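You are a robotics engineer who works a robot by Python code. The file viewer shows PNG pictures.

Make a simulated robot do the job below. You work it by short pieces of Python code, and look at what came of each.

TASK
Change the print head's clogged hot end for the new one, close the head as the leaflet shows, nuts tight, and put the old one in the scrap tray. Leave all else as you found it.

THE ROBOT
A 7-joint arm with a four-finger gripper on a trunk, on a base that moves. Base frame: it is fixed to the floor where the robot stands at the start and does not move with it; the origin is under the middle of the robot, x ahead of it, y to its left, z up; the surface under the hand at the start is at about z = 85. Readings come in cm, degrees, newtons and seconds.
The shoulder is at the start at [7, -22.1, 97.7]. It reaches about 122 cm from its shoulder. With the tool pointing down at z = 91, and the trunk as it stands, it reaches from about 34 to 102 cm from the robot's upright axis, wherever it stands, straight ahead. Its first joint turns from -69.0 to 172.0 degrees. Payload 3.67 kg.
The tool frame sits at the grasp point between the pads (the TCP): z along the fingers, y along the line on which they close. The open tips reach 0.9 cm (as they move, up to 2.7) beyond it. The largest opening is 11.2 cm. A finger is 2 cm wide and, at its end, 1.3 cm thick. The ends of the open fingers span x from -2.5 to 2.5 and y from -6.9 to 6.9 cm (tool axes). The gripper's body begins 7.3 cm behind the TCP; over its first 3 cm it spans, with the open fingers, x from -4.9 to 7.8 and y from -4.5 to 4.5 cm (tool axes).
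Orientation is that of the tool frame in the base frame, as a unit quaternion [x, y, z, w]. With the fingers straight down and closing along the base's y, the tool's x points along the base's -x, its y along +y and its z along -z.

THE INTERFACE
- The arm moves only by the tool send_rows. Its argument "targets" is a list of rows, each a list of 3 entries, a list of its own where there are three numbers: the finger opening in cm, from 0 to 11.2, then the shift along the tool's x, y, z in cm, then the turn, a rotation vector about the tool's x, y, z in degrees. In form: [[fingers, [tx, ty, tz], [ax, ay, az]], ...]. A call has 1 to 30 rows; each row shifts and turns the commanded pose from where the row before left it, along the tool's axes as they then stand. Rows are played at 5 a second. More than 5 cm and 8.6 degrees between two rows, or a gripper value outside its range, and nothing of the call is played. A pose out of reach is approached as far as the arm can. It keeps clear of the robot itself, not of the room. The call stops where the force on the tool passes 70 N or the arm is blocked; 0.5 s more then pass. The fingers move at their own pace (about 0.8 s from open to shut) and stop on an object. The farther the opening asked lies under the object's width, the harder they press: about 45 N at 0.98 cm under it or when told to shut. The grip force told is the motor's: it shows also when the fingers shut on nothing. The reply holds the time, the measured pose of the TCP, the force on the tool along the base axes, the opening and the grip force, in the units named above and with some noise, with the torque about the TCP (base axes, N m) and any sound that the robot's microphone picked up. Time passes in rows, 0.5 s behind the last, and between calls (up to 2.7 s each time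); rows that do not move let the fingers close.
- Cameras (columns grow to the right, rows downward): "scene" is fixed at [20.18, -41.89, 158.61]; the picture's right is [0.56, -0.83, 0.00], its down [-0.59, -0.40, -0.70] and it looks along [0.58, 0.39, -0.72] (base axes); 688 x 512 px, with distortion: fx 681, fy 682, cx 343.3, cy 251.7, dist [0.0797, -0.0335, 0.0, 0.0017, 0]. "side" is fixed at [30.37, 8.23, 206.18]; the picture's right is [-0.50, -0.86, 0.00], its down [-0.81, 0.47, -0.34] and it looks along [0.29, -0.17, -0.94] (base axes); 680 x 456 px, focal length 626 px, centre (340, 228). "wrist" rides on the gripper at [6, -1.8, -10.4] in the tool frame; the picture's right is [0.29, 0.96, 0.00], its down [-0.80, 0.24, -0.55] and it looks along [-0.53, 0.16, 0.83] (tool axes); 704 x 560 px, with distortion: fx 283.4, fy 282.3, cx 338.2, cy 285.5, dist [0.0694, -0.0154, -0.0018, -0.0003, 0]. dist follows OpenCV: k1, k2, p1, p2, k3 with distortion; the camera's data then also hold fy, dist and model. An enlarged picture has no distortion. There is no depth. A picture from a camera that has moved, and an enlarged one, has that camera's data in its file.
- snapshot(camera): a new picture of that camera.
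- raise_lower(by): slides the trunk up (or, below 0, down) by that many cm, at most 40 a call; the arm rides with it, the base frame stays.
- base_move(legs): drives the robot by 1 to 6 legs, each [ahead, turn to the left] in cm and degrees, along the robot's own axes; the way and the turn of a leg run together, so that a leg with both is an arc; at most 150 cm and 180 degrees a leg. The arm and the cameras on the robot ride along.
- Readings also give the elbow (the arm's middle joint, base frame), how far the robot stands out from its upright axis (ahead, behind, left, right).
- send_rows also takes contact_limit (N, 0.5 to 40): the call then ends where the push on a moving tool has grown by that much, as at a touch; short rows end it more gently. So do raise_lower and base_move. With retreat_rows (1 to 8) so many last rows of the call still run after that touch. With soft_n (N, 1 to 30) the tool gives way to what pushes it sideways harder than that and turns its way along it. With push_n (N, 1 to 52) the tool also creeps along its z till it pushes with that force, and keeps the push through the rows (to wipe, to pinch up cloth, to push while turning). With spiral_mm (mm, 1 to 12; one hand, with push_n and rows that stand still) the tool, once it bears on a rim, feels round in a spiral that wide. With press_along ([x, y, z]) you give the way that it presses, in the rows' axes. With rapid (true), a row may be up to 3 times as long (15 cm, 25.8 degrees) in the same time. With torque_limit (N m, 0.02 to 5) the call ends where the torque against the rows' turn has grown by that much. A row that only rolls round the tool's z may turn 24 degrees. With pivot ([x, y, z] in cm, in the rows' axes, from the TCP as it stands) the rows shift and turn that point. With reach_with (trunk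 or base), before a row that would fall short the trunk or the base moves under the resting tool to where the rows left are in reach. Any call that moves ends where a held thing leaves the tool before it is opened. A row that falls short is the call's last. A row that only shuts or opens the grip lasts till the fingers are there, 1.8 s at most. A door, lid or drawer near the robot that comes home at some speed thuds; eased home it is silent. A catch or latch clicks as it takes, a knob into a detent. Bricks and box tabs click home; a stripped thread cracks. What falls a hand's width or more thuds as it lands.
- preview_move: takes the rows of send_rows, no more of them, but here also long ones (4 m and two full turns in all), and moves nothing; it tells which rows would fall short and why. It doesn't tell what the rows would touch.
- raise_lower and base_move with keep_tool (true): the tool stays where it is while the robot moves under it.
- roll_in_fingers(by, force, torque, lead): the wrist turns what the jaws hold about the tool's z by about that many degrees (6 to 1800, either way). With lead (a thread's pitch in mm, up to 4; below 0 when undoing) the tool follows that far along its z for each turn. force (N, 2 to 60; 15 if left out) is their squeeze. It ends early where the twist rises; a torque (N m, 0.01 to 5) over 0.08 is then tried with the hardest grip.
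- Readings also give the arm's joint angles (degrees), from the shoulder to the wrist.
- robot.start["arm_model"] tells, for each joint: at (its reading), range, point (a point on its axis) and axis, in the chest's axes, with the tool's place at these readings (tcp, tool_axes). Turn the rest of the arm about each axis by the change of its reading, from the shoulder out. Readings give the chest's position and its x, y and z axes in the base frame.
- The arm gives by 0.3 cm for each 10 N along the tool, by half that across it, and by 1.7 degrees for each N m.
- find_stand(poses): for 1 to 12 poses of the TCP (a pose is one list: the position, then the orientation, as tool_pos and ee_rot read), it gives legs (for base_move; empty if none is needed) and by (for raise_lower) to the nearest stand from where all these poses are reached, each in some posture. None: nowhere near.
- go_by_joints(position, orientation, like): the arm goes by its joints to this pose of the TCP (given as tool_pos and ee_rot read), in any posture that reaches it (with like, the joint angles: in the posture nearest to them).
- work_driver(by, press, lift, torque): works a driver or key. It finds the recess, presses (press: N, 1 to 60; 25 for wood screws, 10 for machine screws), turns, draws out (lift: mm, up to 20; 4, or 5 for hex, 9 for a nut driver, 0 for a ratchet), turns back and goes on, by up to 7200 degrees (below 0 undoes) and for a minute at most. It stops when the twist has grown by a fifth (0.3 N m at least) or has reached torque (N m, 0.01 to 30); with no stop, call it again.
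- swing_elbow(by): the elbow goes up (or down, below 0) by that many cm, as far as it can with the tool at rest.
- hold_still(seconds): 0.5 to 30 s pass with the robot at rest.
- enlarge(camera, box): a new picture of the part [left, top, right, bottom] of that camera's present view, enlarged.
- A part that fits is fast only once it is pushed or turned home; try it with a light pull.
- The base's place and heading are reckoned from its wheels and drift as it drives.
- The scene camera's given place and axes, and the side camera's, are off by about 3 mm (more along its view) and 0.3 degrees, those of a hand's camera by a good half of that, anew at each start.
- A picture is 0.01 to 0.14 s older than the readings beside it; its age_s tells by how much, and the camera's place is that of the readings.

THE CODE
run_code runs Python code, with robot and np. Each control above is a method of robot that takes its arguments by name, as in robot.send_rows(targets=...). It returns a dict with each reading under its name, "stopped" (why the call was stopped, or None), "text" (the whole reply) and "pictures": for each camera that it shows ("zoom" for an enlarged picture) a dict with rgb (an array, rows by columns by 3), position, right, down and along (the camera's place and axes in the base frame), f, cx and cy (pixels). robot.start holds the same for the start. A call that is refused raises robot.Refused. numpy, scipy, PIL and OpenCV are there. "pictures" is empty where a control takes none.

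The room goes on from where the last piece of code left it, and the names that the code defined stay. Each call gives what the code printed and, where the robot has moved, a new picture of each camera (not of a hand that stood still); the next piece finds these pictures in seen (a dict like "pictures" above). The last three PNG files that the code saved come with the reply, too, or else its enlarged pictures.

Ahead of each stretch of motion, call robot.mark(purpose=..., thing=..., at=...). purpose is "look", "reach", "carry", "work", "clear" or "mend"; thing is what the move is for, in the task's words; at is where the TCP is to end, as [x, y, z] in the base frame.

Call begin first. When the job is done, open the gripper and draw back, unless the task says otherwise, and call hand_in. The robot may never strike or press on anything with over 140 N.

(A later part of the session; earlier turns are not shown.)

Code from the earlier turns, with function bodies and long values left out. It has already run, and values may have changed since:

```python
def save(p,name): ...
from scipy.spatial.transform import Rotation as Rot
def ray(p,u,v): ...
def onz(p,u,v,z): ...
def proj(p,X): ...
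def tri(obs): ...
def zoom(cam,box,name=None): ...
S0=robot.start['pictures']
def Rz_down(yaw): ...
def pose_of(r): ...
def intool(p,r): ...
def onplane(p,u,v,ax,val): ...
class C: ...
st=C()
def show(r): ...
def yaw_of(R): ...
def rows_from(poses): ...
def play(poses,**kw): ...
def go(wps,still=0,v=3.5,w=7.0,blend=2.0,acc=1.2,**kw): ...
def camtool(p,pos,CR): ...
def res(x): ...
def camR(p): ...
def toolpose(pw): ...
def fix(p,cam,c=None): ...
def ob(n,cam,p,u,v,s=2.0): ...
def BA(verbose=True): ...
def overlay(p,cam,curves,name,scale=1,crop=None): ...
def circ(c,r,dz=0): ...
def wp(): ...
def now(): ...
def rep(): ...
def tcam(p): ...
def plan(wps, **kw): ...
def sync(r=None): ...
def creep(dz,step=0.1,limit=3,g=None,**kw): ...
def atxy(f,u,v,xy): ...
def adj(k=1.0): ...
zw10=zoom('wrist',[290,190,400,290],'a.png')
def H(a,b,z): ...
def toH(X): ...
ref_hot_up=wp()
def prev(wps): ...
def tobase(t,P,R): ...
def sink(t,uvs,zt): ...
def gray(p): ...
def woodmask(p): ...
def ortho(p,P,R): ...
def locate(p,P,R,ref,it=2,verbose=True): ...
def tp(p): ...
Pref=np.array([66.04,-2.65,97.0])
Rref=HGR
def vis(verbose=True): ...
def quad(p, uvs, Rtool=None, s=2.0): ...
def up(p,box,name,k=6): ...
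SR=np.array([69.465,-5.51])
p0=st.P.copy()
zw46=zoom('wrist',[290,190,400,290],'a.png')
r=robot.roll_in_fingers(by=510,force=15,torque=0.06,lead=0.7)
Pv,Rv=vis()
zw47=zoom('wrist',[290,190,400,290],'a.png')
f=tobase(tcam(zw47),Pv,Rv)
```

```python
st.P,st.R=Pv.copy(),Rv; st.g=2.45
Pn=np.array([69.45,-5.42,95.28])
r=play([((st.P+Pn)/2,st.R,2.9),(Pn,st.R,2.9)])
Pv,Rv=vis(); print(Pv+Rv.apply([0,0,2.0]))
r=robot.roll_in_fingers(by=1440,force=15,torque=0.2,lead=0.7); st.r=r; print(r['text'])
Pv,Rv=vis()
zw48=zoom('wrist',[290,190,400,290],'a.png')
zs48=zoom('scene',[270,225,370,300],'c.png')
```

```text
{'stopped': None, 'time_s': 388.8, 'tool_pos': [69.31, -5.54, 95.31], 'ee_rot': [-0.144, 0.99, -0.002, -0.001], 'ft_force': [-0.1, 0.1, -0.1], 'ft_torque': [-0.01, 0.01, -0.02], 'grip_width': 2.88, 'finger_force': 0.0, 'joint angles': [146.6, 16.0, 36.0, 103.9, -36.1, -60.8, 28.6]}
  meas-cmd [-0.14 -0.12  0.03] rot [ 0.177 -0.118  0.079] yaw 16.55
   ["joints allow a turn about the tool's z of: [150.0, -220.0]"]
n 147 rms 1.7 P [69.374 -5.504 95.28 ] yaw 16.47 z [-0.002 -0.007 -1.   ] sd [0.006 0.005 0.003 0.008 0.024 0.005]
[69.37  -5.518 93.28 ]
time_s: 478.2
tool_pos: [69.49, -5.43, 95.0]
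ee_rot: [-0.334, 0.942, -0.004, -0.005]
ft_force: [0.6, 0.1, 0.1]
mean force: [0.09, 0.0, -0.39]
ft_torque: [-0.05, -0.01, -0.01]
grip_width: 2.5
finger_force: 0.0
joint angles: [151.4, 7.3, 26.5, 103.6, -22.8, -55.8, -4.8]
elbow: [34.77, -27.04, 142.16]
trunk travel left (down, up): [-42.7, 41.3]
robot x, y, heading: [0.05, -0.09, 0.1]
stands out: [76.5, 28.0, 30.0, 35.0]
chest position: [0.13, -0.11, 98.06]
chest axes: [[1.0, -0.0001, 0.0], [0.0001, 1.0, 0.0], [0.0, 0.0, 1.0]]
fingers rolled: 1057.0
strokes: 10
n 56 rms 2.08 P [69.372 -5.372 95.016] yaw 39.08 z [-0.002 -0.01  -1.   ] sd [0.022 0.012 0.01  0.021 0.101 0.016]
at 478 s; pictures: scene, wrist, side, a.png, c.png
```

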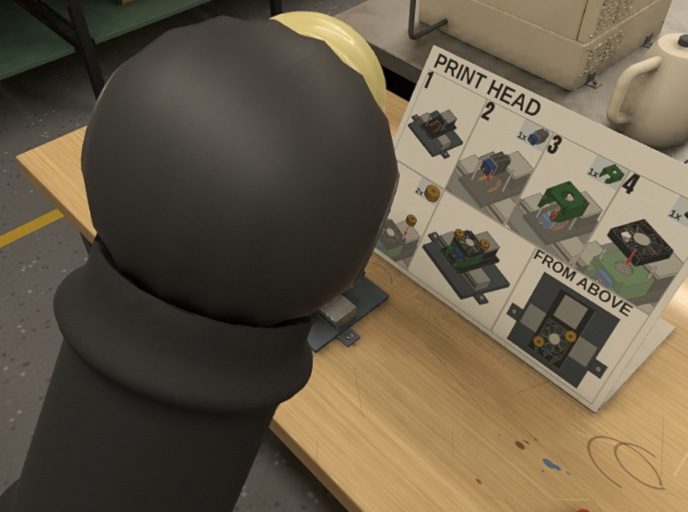

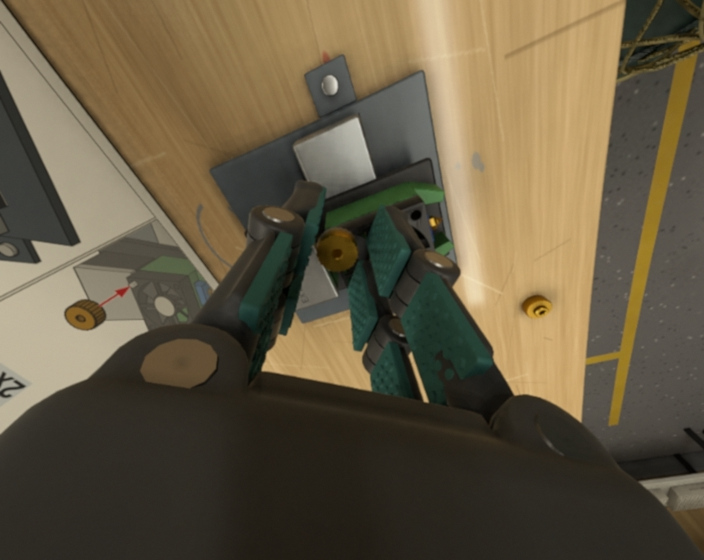

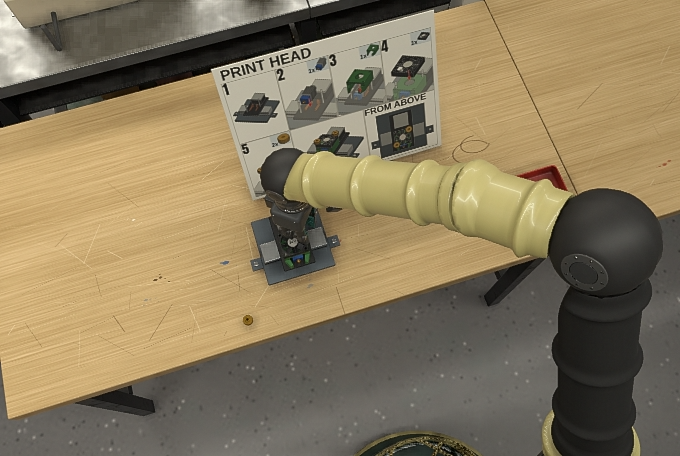

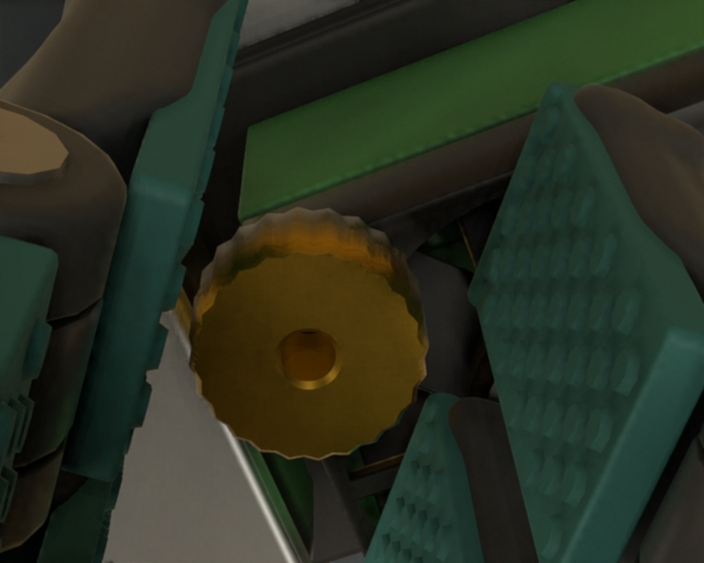

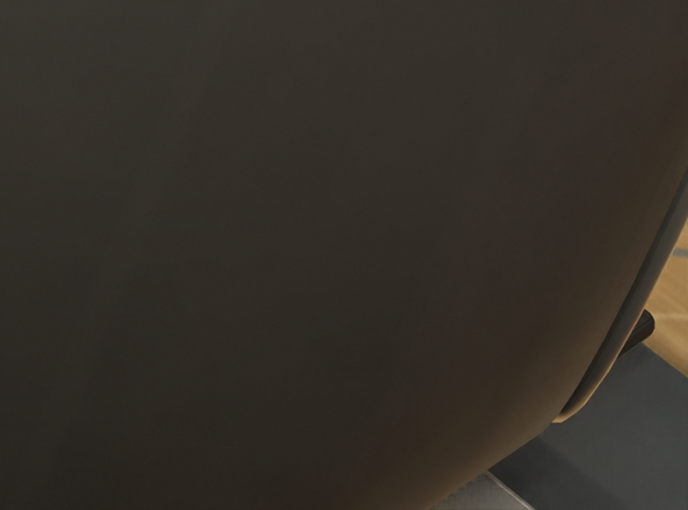

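```python
r=robot.roll_in_fingers(by=360,force=15,torque=0.2,lead=0.7); st.r=r; print(r['text'])
Pv,Rv=vis()
zw49=zoom('wrist',[290,190,400,290],'a.png')
zs49=zoom('scene',[270,225,370,300],'c.png')
```

```text
time_s: 491.1
tool_pos: [69.54, -5.5, 95.05]
ee_rot: [-0.516, 0.856, 0.0, -0.008]
ft_force: [1.2, -0.3, -0.3]
mean force: [-0.02, 0.13, 0.03]
ft_torque: [0.03, 0.02, -0.01]
grip_width: 2.54
finger_force: 0.1
joint angles: [149.3, 11.1, 30.4, 103.4, -28.4, -58.0, -23.3]
elbow: [35.98, -30.47, 140.34]
trunk travel left (down, up): [-42.8, 41.2]
robot x, y, heading: [0.05, -0.09, 0.1]
stands out: [76.6, 28.0, 30.0, 38.6]
chest position: [0.15, -0.14, 98.06]
chest axes: [[1.0, 0.0, -0.0002], [0.0, 1.0, 0.0003], [0.0002, -0.0003, 1.0]]
fingers rolled: 28.0
strokes: 2
stopped: the twist at the wrist rose to the torque asked for
n 21 rms 0.64 P [69.302 -5.517 95.147] yaw 62.11 z [ 0.002 -0.004 -1.   ] sd [0.053 0.061 0.064 0.216 0.313 0.115]
at 491 s; pictures: scene, wrist, side, a.png, c.png
```

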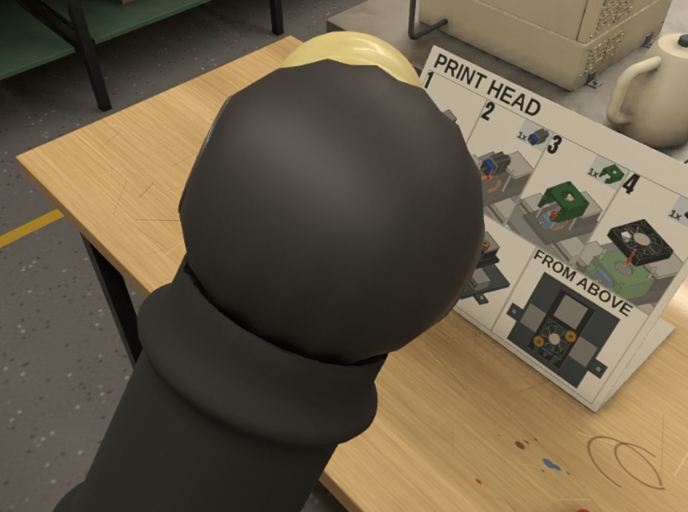

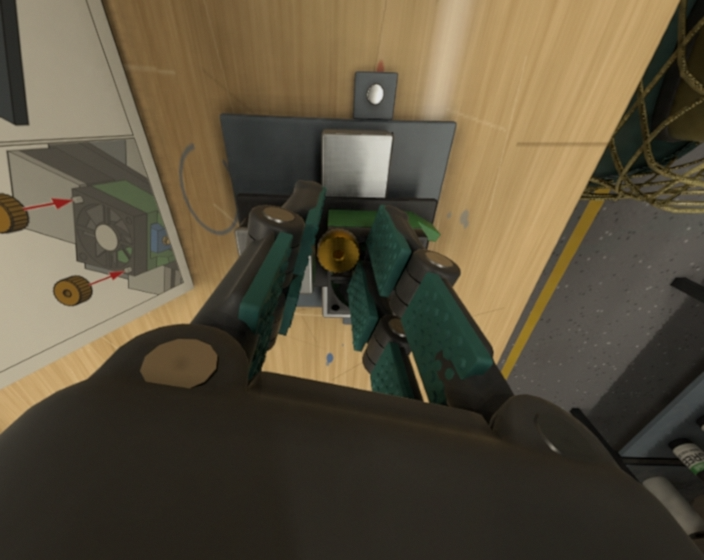

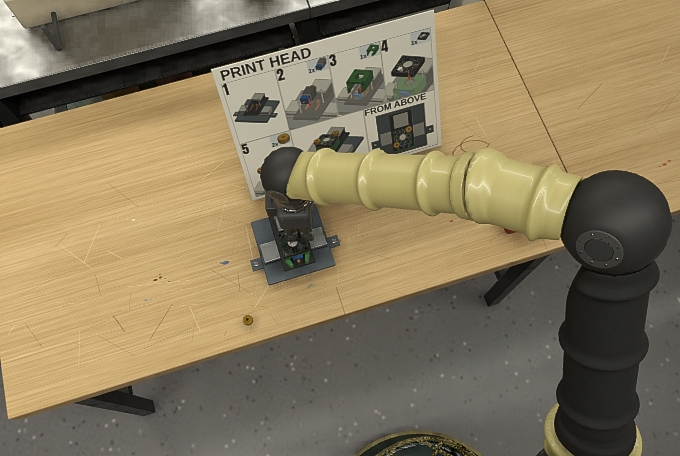

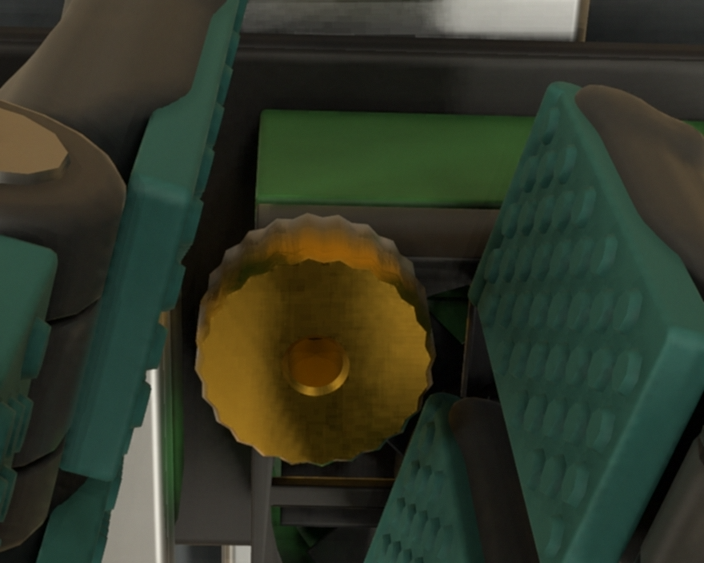

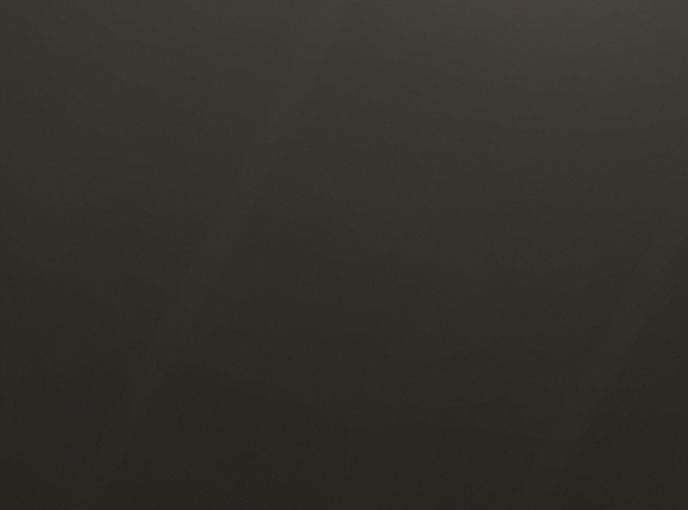

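```python
sync(); st.g=2.54
NLp=np.array([60.53,11.54])
sd=fix(S0['side'],'side'); e1=onz(sd,9,417,85.12); e2=onz(sd,597,237,85.12)
f=tobase(tcam(ref_hot_up),Pref,Rref); e3=onz(f,553,0,85.12); e4=onz(f,703,65,85.12); print(e1,e2,e3,e4)
ed=(e1-e2)[:2]; ed/=np.linalg.norm(ed); nrm=np.array([ed[1],-ed[0]]); print('edge normal',np.degrees(np.arctan2(nrm[1],nrm[0])),'dist',(NLp-e2[:2])@nrm,(NLp-e3[:2])@nrm,(NLp-e4[:2])@nrm)
print('nut by map',onz(f,569,121,86.37))
def Rtilt(az,th): return Rz_down(az+180)*Rot.from_euler('y',th,degrees=True)
print(Rtilt(-12.5,88).as_matrix())
def tcp_for(pt_tool,pt_base,R): return np.array(pt_base)-R.apply(pt_tool)
for az in (-12.5,5,20):
    u=np.array([np.cos(np.radians(az)),np.sin(np.radians(az)),0])
    CN=np.array([-2.5,0,2.68]); c0=np.r_[NLp,85.25]+0.8*u
    w=[(st.P+[0,0,3.5],st.R),([63,6,100],Rtilt(az-35,25)),(tcp_for(CN,c0+[0,0,7],Rtilt(az,80)),Rtilt(az,80)),(tcp_for(CN,c0,Rtilt(az,88)),Rtilt(az,88))]
    for th in (60,30,0,30,60,88): w.append((tcp_for(CN,c0+[0,0,0.5],Rtilt(az,th)),Rtilt(az,th)))
    print(az,prev(w))
```

```text
sync [69.54 -5.5  95.05] [69.505 -5.463 94.968] 62.133146233036406 [-0.013 -0.007 -1.   ]
[66.78  58.091 85.12 ] [ 39.865 -57.956  85.12 ] [55.171  8.2   85.12 ] [57.371 18.293 85.12 ]
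edge normal -13.057553415332094 dist 4.429351221859515 4.4653806753140834 4.602907493613814
nut by map [60.488 11.232 86.37 ]
[[ 0.034 -0.216  0.976]
 [-0.008 -0.976 -0.216]
 [ 0.999 -0.    -0.035]]
-12.5 every row is in reach
5 every row is in reach
20 would fall short: row 6 (row 6: the arm would meet the robot's body; short by 0.4 cm and 7.0 degrees; another posture of the arm reaches the last pose; with reach_with the robot looks for a place from which the rows are in reach)
at 491 s; pictures: scene, wrist, side
```

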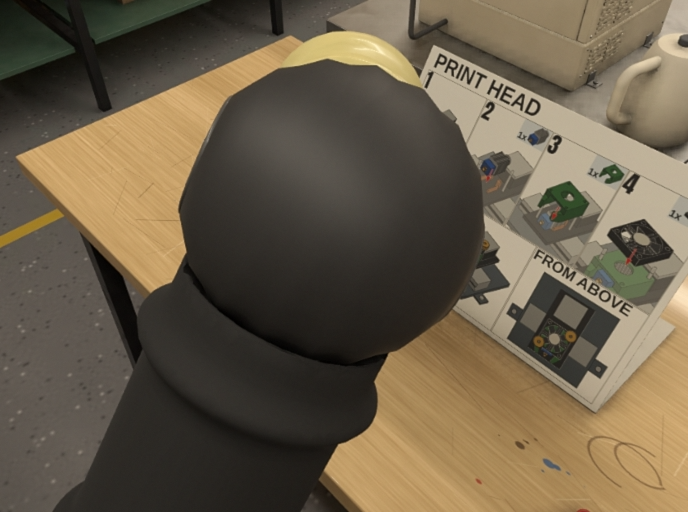

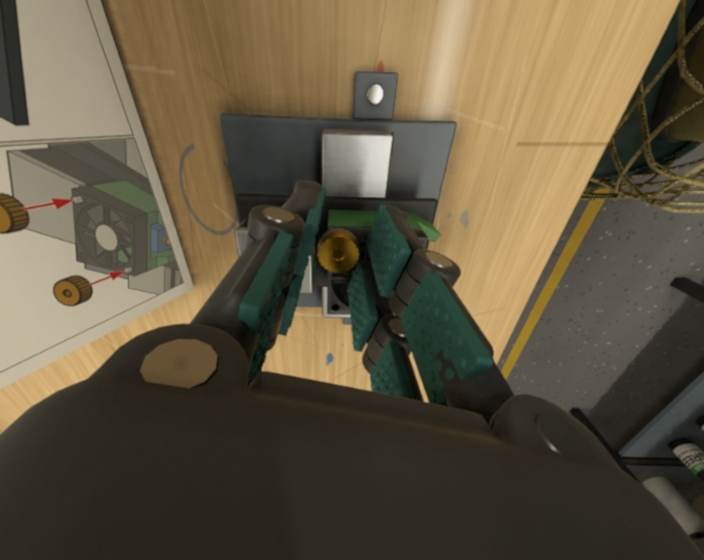

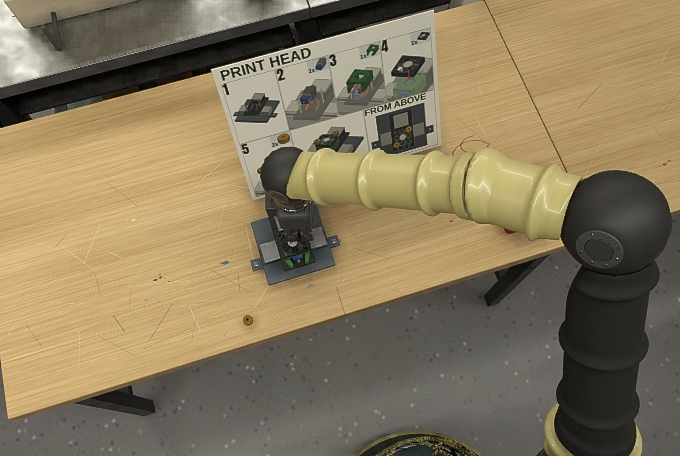

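```python
AZ=-12.5; u=np.array([np.cos(np.radians(AZ)),np.sin(np.radians(AZ)),0]); vv=np.array([-u[1],u[0],0])
NLp=np.array([60.52,11.45]); CN=np.array([-2.5,0,2.66]); c0=np.r_[NLp,85.12]+0.8*u
robot.mark(purpose='clear',thing='rear nut',at=[float(st.P[0]),float(st.P[1]),98.5])
p0=st.P.copy()
w=[(p0+[0,0,3.8],None,3.2,1.5),([62,7,100],Rtilt(AZ-35,25),3.2),(tcp_for(CN,c0+[0,0,5],Rtilt(AZ,75)),Rtilt(AZ,75),3.2)]
ps=plan(w,w=7.5,blend=2.0); print(len(ps))
r=play(ps[:3])
robot.mark(purpose='mend',thing='dropped front nut',at=[float(x) for x in tcp_for(CN,c0,Rtilt(AZ,88))])
r=play(ps[3:])
print(r['elbow'],r['chest position']); rep()
```

```text
23
{'stopped': None, 'time_s': 492.2, 'tool_pos': [69.23, -5.18, 98.53], 'ee_rot': [-0.52, 0.854, 0.0, -0.008], 'ft_force': [0.7, -0.4, 0.0], 'ft_torque': [0.01, 0.0, -0.04], 'grip_width': 3.19, 'finger_force': 0.2, 'joint angles': [151.2, 11.4, 31.4, 102.0, -27.2, -61.4, -24.3]}
  meas-cmd [-0.054 -0.094  0.077] rot [0.065 0.036 0.207] yaw 62.67
   ["joints allow a turn about the tool's z of: [120.0, -170.0]"]
{'stopped': None, 'time_s': 496.6, 'tool_pos': [59.24, 11.74, 93.26], 'ee_rot': [0.789, -0.084, 0.605, 0.066], 'ft_force': [-0.4, -0.1, 0.9], 'ft_torque': [-0.02, -0.03, -0.01], 'grip_width': 3.19, 'finger_force': 0.0, 'joint angles': [149.4, -12.1, 52.1, 129.3, -114.0, -80.7, -28.0]}
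  meas-cmd [-0.184  0.047  0.037] rot [-0.135  0.053  0.236] yaw 167.74
   ["joints allow a turn about the tool's z of: [220.0, -10.0]"]
[34.53, -8.65, 140.29] [0.12, -0.1, 98.11]
true [59.316 11.595 93.251] true-cmd [-0.109 -0.098  0.028] rot [-0.067  0.056  0.276]
at 497 s; pictures: scene, wrist, side
```

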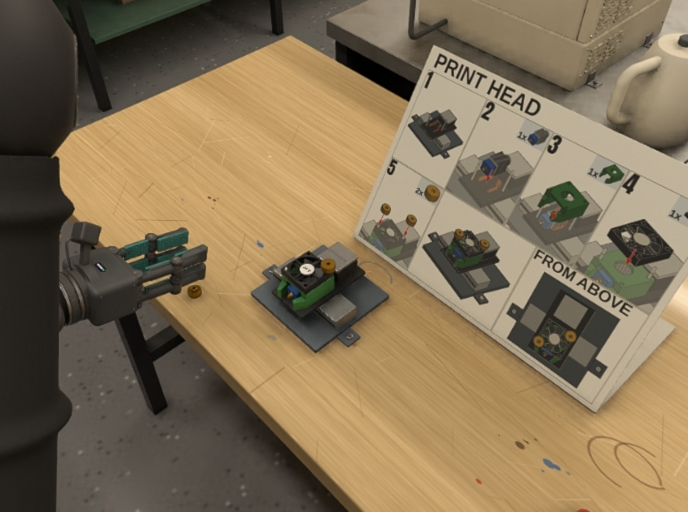

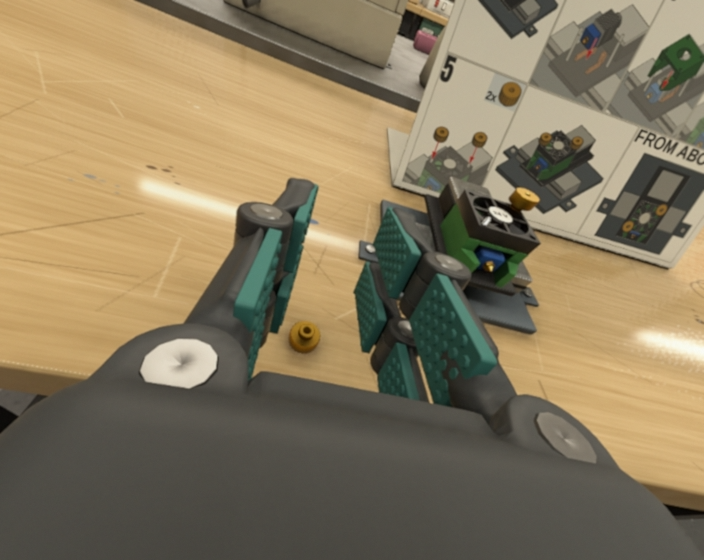

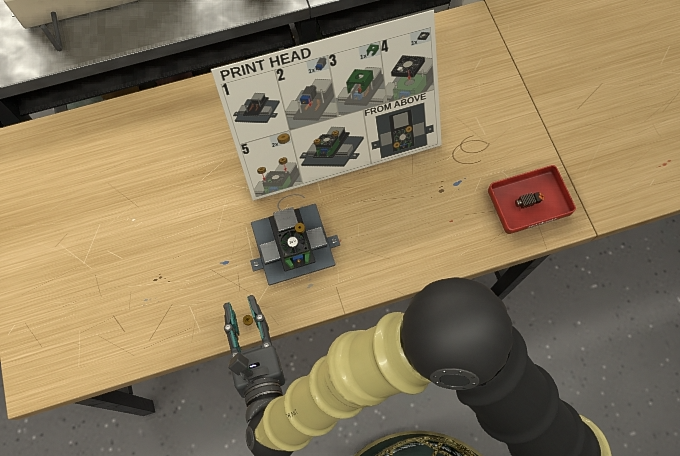

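```python
adj(0.7)
zw50=zoom('wrist',[275,310,335,360],'a.png')
zw50b=zoom('wrist',[435,170,555,290],'b.png')
zs50=zoom('scene',[262,240,362,315],'c.png')
print(st.P,st.R.as_matrix())
```

```text
[59.322 11.675 93.246] [[ 0.254 -0.213  0.944]
 [-0.054 -0.977 -0.206]
 [ 0.966  0.001 -0.259]]
at 497 s; pictures: a.png, b.png, c.png
```

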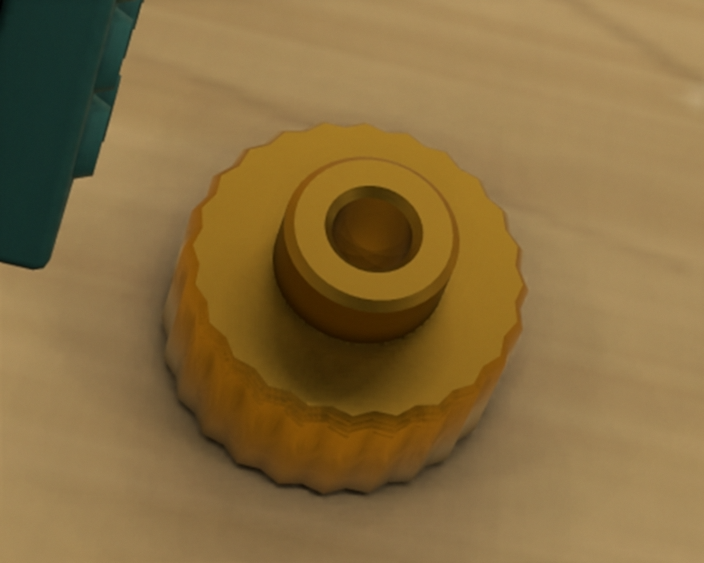

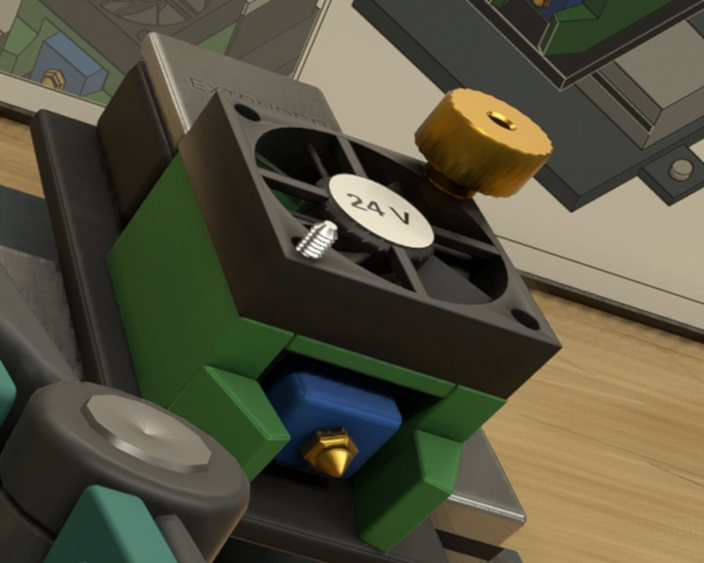

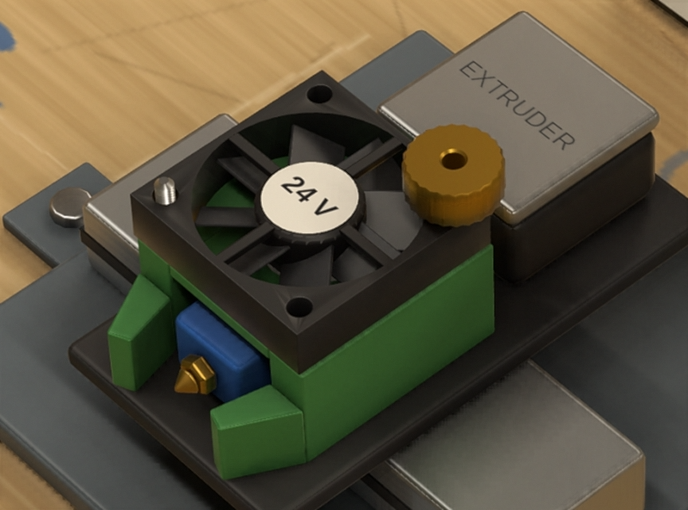

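```python
f=tobase(tcam(zw50),st.P,st.R); n0=onz(f,374,229,86.37); print(n0,np.linalg.norm(onz(f,190,262,85.99)-onz(f,527,290,85.99)))
c0=np.r_[n0[:2],85.12]+0.8*u; TH=87
R87=Rtilt(AZ,TH)
r=go([(tcp_for(CN,c0+[0,0,2.5],R87),R87),(tcp_for(CN,c0+[0,0,0.7],R87),R87,None,1.0)],v=2.0,w=5,blend=1.0)
assert not r['stopped']
adj(0.6)
r=creep(-0.9,step=0.08,limit=2.5)
sync(); print('corner',st.P+st.R.apply(CN),r['elbow'])
zw51=zoom('wrist',[270,230,390,350],'a.png')
zs51=zoom('scene',[120,245,240,335],'c.png')
```

```text
[60.501 11.527 86.37 ] 1.9235940373521534
{'stopped': None, 'time_s': 498.7, 'tool_pos': [58.73, 12.08, 88.47], 'ee_rot': [0.721, -0.082, 0.684, 0.077], 'ft_force': [-0.1, 0.1, -0.3], 'ft_torque': [0.0, -0.02, 0.0], 'grip_width': 3.19, 'finger_force': 0.0, 'joint angles': [135.7, -15.3, 50.8, 128.6, -123.9, -102.6, -22.1]}
  meas-cmd [-0.086  0.179  0.014] rot [ 0.069  0.009 -0.415] yaw 167.09
   ["joints allow a turn about the tool's z of: [200.0, 0.0]"]
{'stopped': "stopped in row 12: the force on the tool changed by as much as was asked; the commanded pose now lies on the row's line, as far along as the tool got", 'time_s': 501.9, 'tool_pos': [58.69, 11.75, 87.65], 'ee_rot': [0.721, -0.08, 0.684, 0.075], 'ft_force': [0.4, -0.8, 1.1], 'ft_torque': [-0.07, -0.04, -0.02], 'grip_width': 3.19, 'finger_force': 1.0, 'joint angles': [135.2, -16.1, 50.0, 128.5, -124.0, -102.7, -21.2]}
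  meas-cmd [-0.131 -0.237  0.08 ] rot [-0.004  0.021  0.122] yaw 167.41
   ["joints allow a turn about the tool's z of: [200.0, 0.0]", "stopped in row 12: the force on the tool changed by as much as was asked; the commanded pose now lies on the row's line, as far along as the tool got"]
sync [58.69 11.75 87.65] [58.891 11.776 87.656] 167.29214792760348 [ 0.974 -0.22  -0.053]
corner [61.254 11.212 85.016] [43.26, -5.09, 131.38]
at 502 s; pictures: scene, wrist, side, a.png, c.png
```

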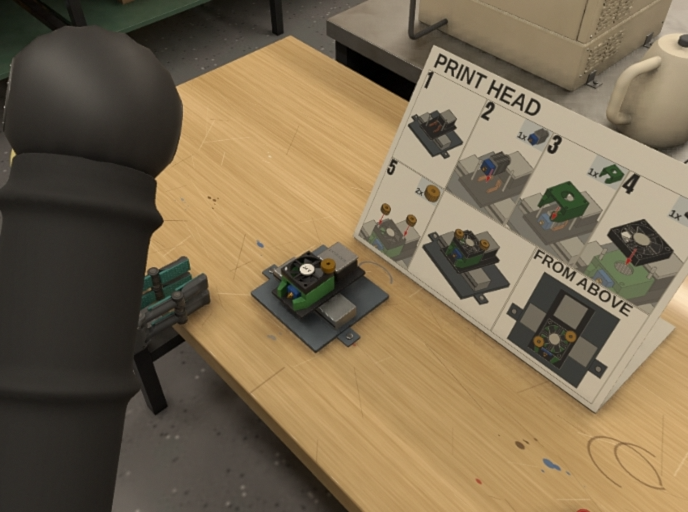

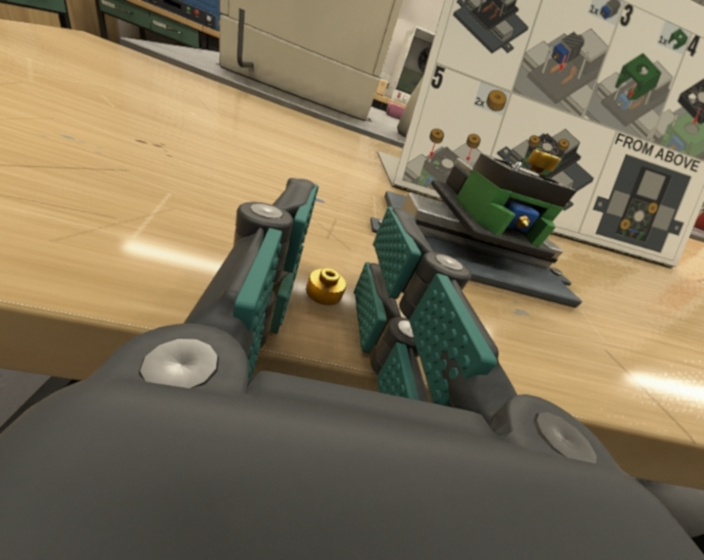

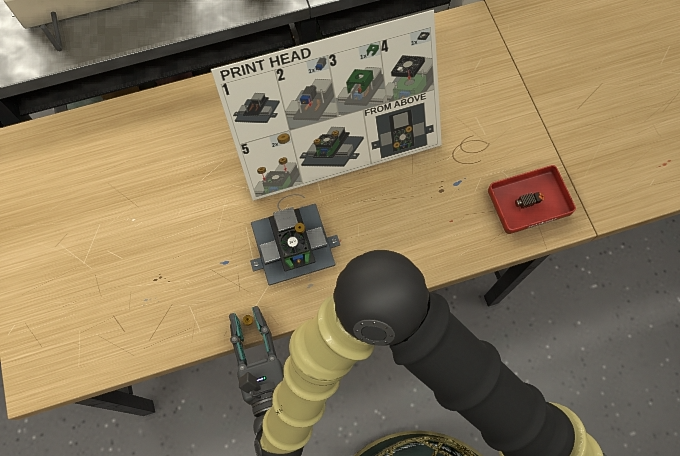

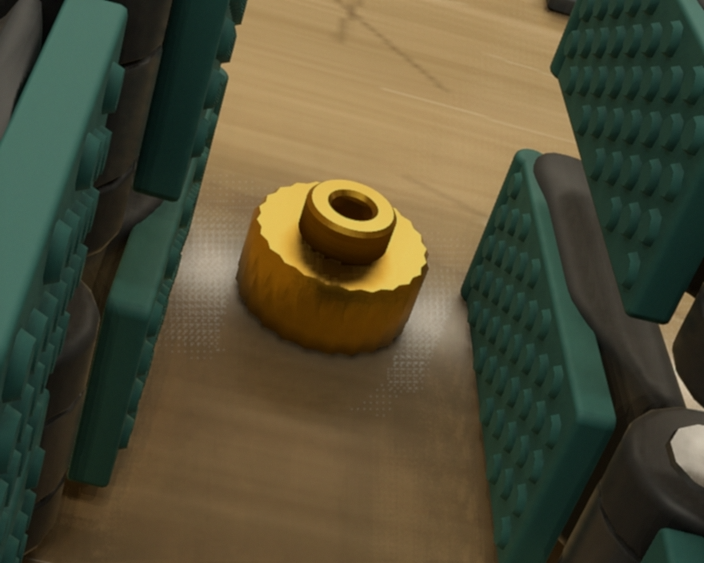

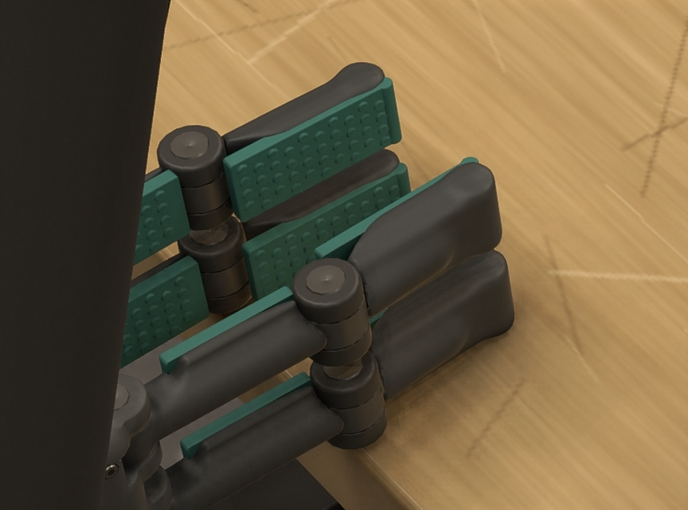

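```python
f=tobase(tcam(zw51),st.P,st.R); zc=(st.P+st.R.apply(CN))[2]
n1=onz(f,352,206,zc+1.25); print(n1,st.R.inv().apply(n1-st.P))
print('dia',np.linalg.norm(onz(f,255,218,zc+0.87)-onz(f,428,260,zc+0.87)))
t=tcam(zw51); print(onplane(t,461,292,1,1.635),onplane(t,520,150,1,1.635))
```

```text
[60.511 11.402 86.266] [-1.292 -0.024  1.829]
dia 1.9329257214410436
[-2.492  1.635  2.559] [-0.464  1.635  2.498]
at 502 s; pictures: none, as the robot has not moved
```

```python
ZT2=zc+0.03
p1=st.P+[0,0,0.1]
r=play([(p1,st.R,2.4),(p1,st.R,1.6),(p1,st.R,1.6),(p1,st.R,1.6)])
zw52=zoom('wrist',[270,230,390,350],'a.png')
NT=np.array([-2.1,0,1.78]); nb=st.P+st.R.apply(NT); print(nb)
r=play(plan([(st.P+[0,0,1.4],None,1.6)],v=0.7))
zw53=zoom('wrist',[270,230,390,350],'b.png')
```

```text
{'stopped': None, 'time_s': 502.8, 'tool_pos': [58.76, 11.93, 87.69], 'ee_rot': [0.721, -0.081, 0.684, 0.076], 'ft_force': [0.2, 0.8, -1.0], 'ft_torque': [0.0, 0.03, 0.0], 'grip_width': 1.96, 'finger_force': 12.4, 'joint angles': [135.3, -16.1, 50.2, 128.5, -123.8, -102.7, -21.3]}
  meas-cmd [-0.03   0.167 -0.063] rot [-0.021  0.002 -0.046] yaw 167.25
   ['mean force: [0.18, 0.34, -0.06]', "joints allow a turn about the tool's z of: [200.0, 0.0]"]
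[60.417 11.4   85.562]
{'stopped': None, 'time_s': 503.8, 'tool_pos': [58.67, 11.95, 89.14], 'ee_rot': [0.722, -0.081, 0.683, 0.077], 'ft_force': [1.0, -0.3, 0.2], 'ft_torque': [-0.02, 0.03, 0.02], 'grip_width': 1.96, 'finger_force': 11.9, 'joint angles': [136.8, -15.3, 51.1, 129.0, -123.2, -102.0, -22.3]}
  meas-cmd [-0.12   0.187 -0.013] rot [-0.086  0.172 -0.124] yaw 167.17
   ["joints allow a turn about the tool's z of: [200.0, 0.0]"]
at 504 s; pictures: scene, wrist, side, a.png, b.png
```

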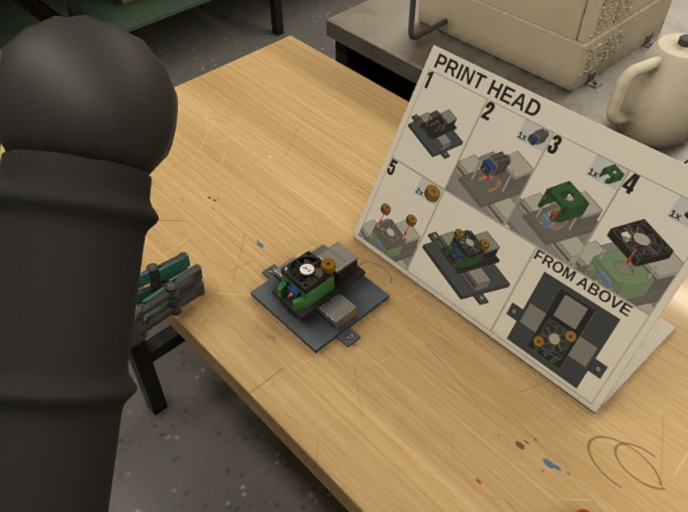

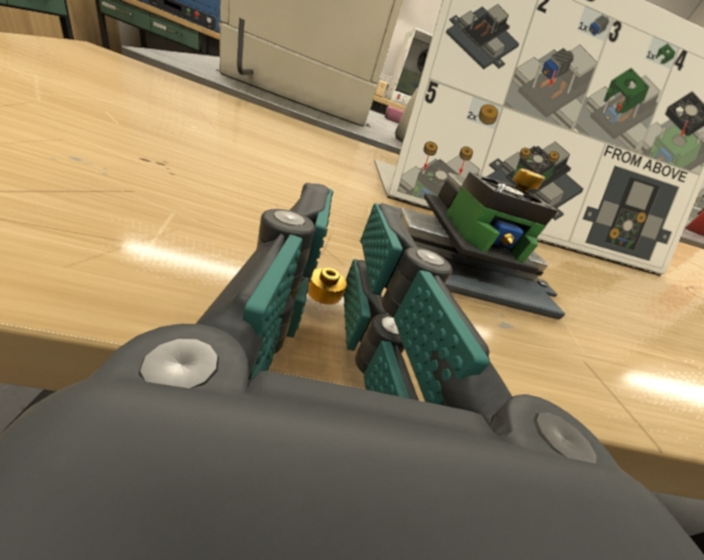

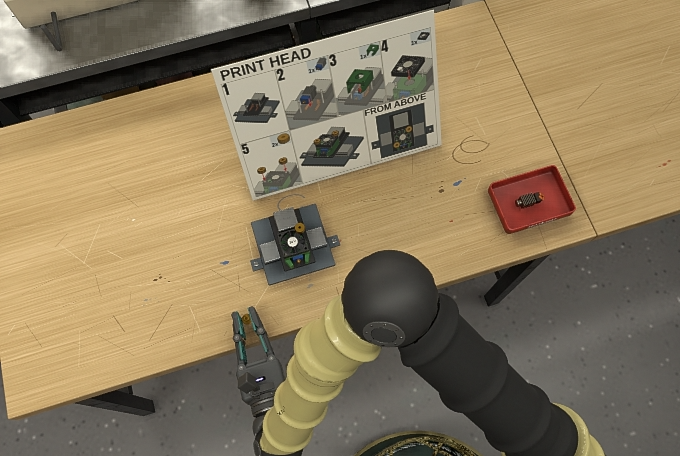

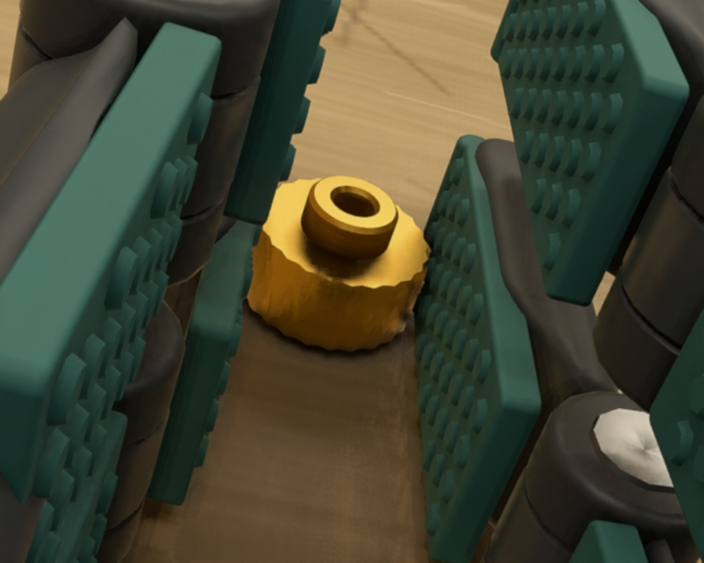

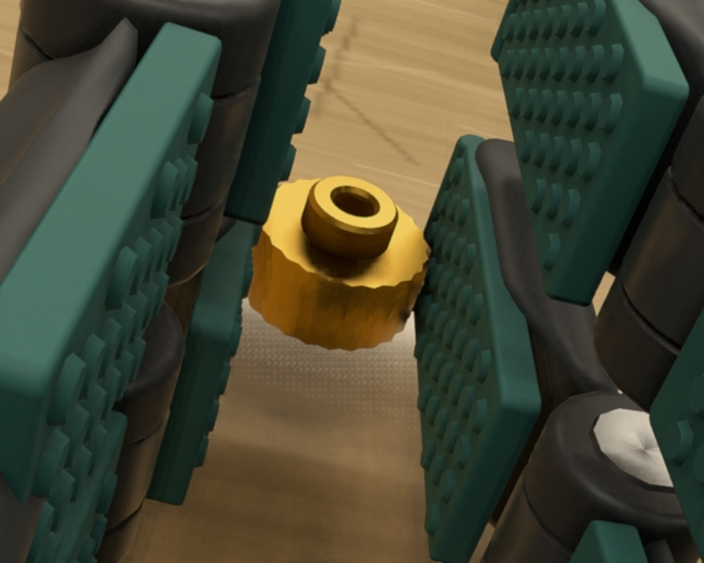

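```python
adj(0.5)
def swing(pt,b0,b1,th0,th1,n):
    out=[]
    for i in range(1,n+1):
        s_=i/n; e=s_-np.sin(2*np.pi*s_)/(2*np.pi)*0.55
        R=Rtilt(AZ,th0+(th1-th0)*e); out.append((tcp_for(pt,np.array(b0)+(np.array(b1)-b0)*e,R),R,st.g))
    return out
b0=st.P+st.R.apply(NT); b1=b0+1.3*u; b1[2]=87.0
ps=swing(NT,b0,b1,87,0,19)
txt=robot.preview_move(targets=rows_from(ps))['text']; print(txt)
assert txt.startswith('every')
r=play(ps); assert not r['stopped']
adj(0.7); print(st.P,r['elbow'])
zw54=zoom('wrist',[270,230,390,350],'a.png')
```

```text
every row is in reach
{'stopped': None, 'time_s': 508.1, 'tool_pos': [63.79, 10.71, 88.82], 'ee_rot': [0.994, -0.108, 0.0, 0.0], 'ft_force': [-0.6, 0.3, -0.1], 'ft_torque': [-0.04, 0.01, -0.01], 'grip_width': 1.96, 'finger_force': 12.8, 'joint angles': [119.4, 17.6, 71.0, 104.8, -64.5, -75.0, -88.5]}
  meas-cmd [ 0.123 -0.024  0.04 ] rot [-0.    -0.     0.098] yaw 167.6
   ["joints allow a turn about the tool's z of: [270.0, -90.0]"]
[63.797 10.678 88.809] [51.83, -34.68, 121.96]
at 508 s; pictures: scene, wrist, side, a.png
```

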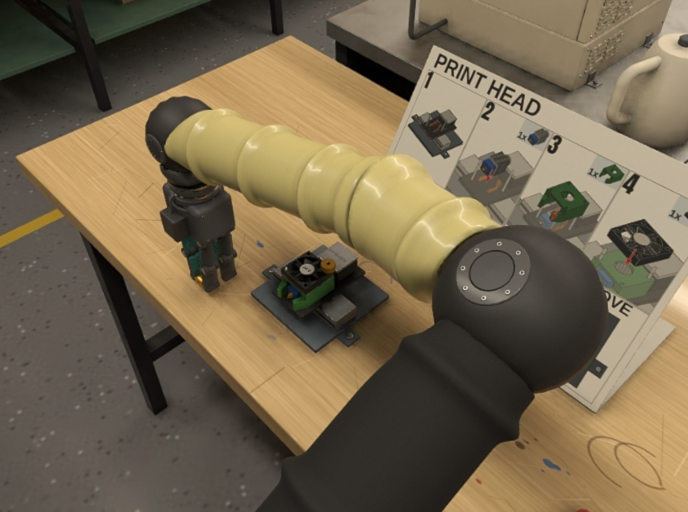

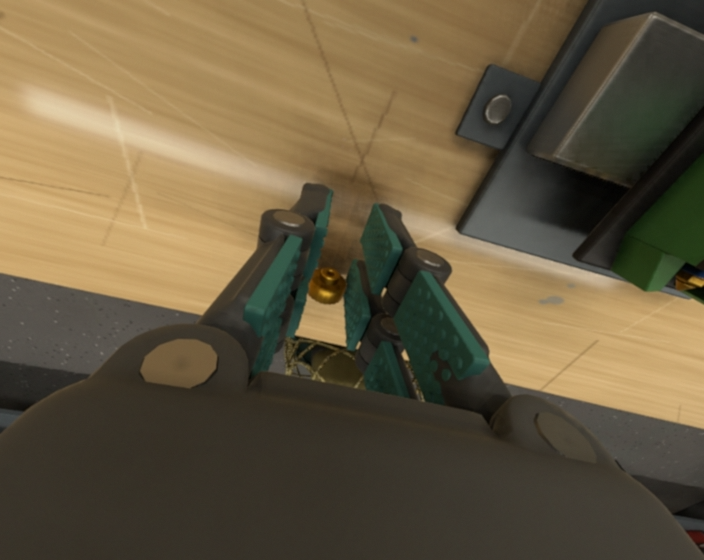

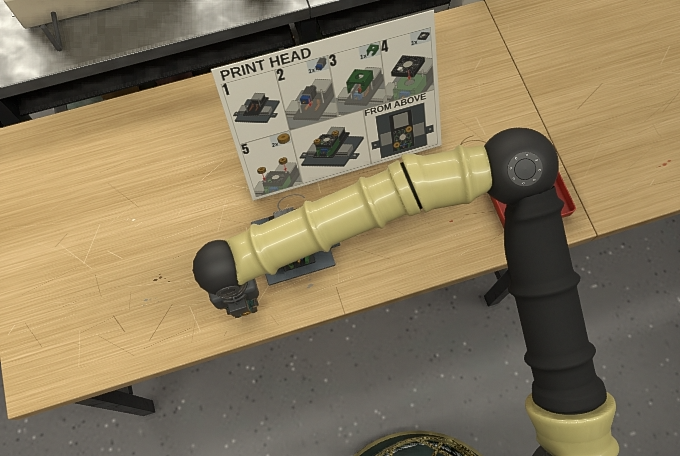

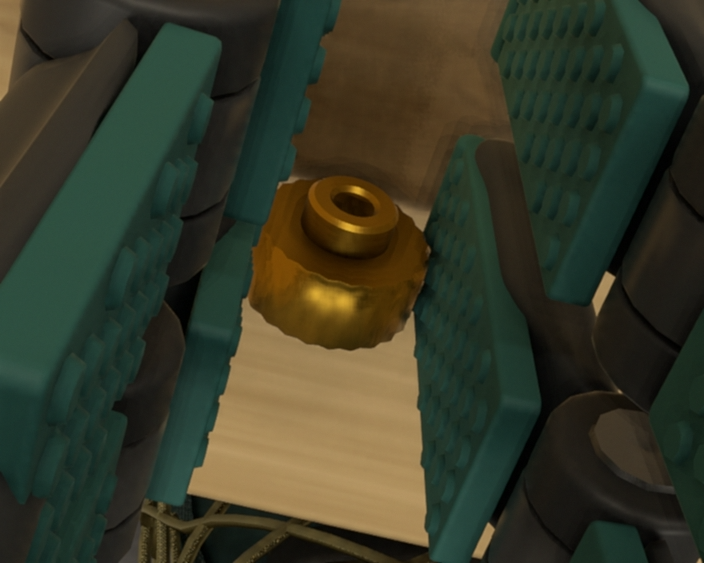

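```python
p0=st.P.copy()
zs_=np.r_[88.6,88.4,88.25,np.arange(88.15,87.5,-0.08)]
r=play([(np.array([p0[0],p0[1],z]),st.R,st.g) for z in zs_],contact_limit=2.5)
assert r['stopped']; sync()
r=play([(st.P,st.R,2.1),(st.P,st.R,2.1),(st.P,st.R,2.9),(st.P,st.R,2.9)])
zw55=zoom('wrist',[270,230,390,350],'a.png')
zs55=zoom('scene',[165,250,245,310],'c.png')
```

```text
{'stopped': "stopped in row 8: the force on the tool changed by as much as was asked; the commanded pose now lies on the row's line, as far along as the tool got", 'time_s': 510.2, 'tool_pos': [63.75, 10.78, 87.82], 'ee_rot': [0.994, -0.108, 0.0, 0.0], 'ft_force': [-0.1, -0.2, 0.5], 'ft_torque': [0.02, 0.02, 0.01], 'grip_width': 1.96, 'finger_force': 12.1, 'joint angles': [119.1, 17.4, 70.5, 105.1, -64.9, -74.3, -88.3]}
  meas-cmd [-0.047  0.102  0.31 ] rot [ 0.003 -0.012  0.068] yaw 167.6
   ["joints allow a turn about the tool's z of: [270.0, -90.0]", "stopped in row 8: the force on the tool changed by as much as was asked; the commanded pose now lies on the row's line, as far along as the tool got"]
sync [63.75 10.78 87.82] [63.679 10.869 87.936] 167.53081390110643 [-0.001  0.001 -1.   ]
{'stopped': None, 'time_s': 511.1, 'tool_pos': [63.73, 10.82, 87.78], 'ee_rot': [0.994, -0.108, -0.001, 0.0], 'ft_force': [0.0, 0.0, 0.2], 'ft_torque': [0.0, 0.02, 0.0], 'grip_width': 2.9, 'finger_force': 0.1, 'joint angles': [119.1, 17.4, 70.5, 105.1, -64.9, -74.3, -88.2]}
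  meas-cmd [ 0.016 -0.005 -0.098] rot [-0.034  0.081  0.067] yaw 167.6
   ['mean force: [-0.18, -0.1, -0.13]', "joints allow a turn about the tool's z of: [270.0, -90.0]"]
at 511 s; pictures: scene, wrist, side, a.png, c.png
```

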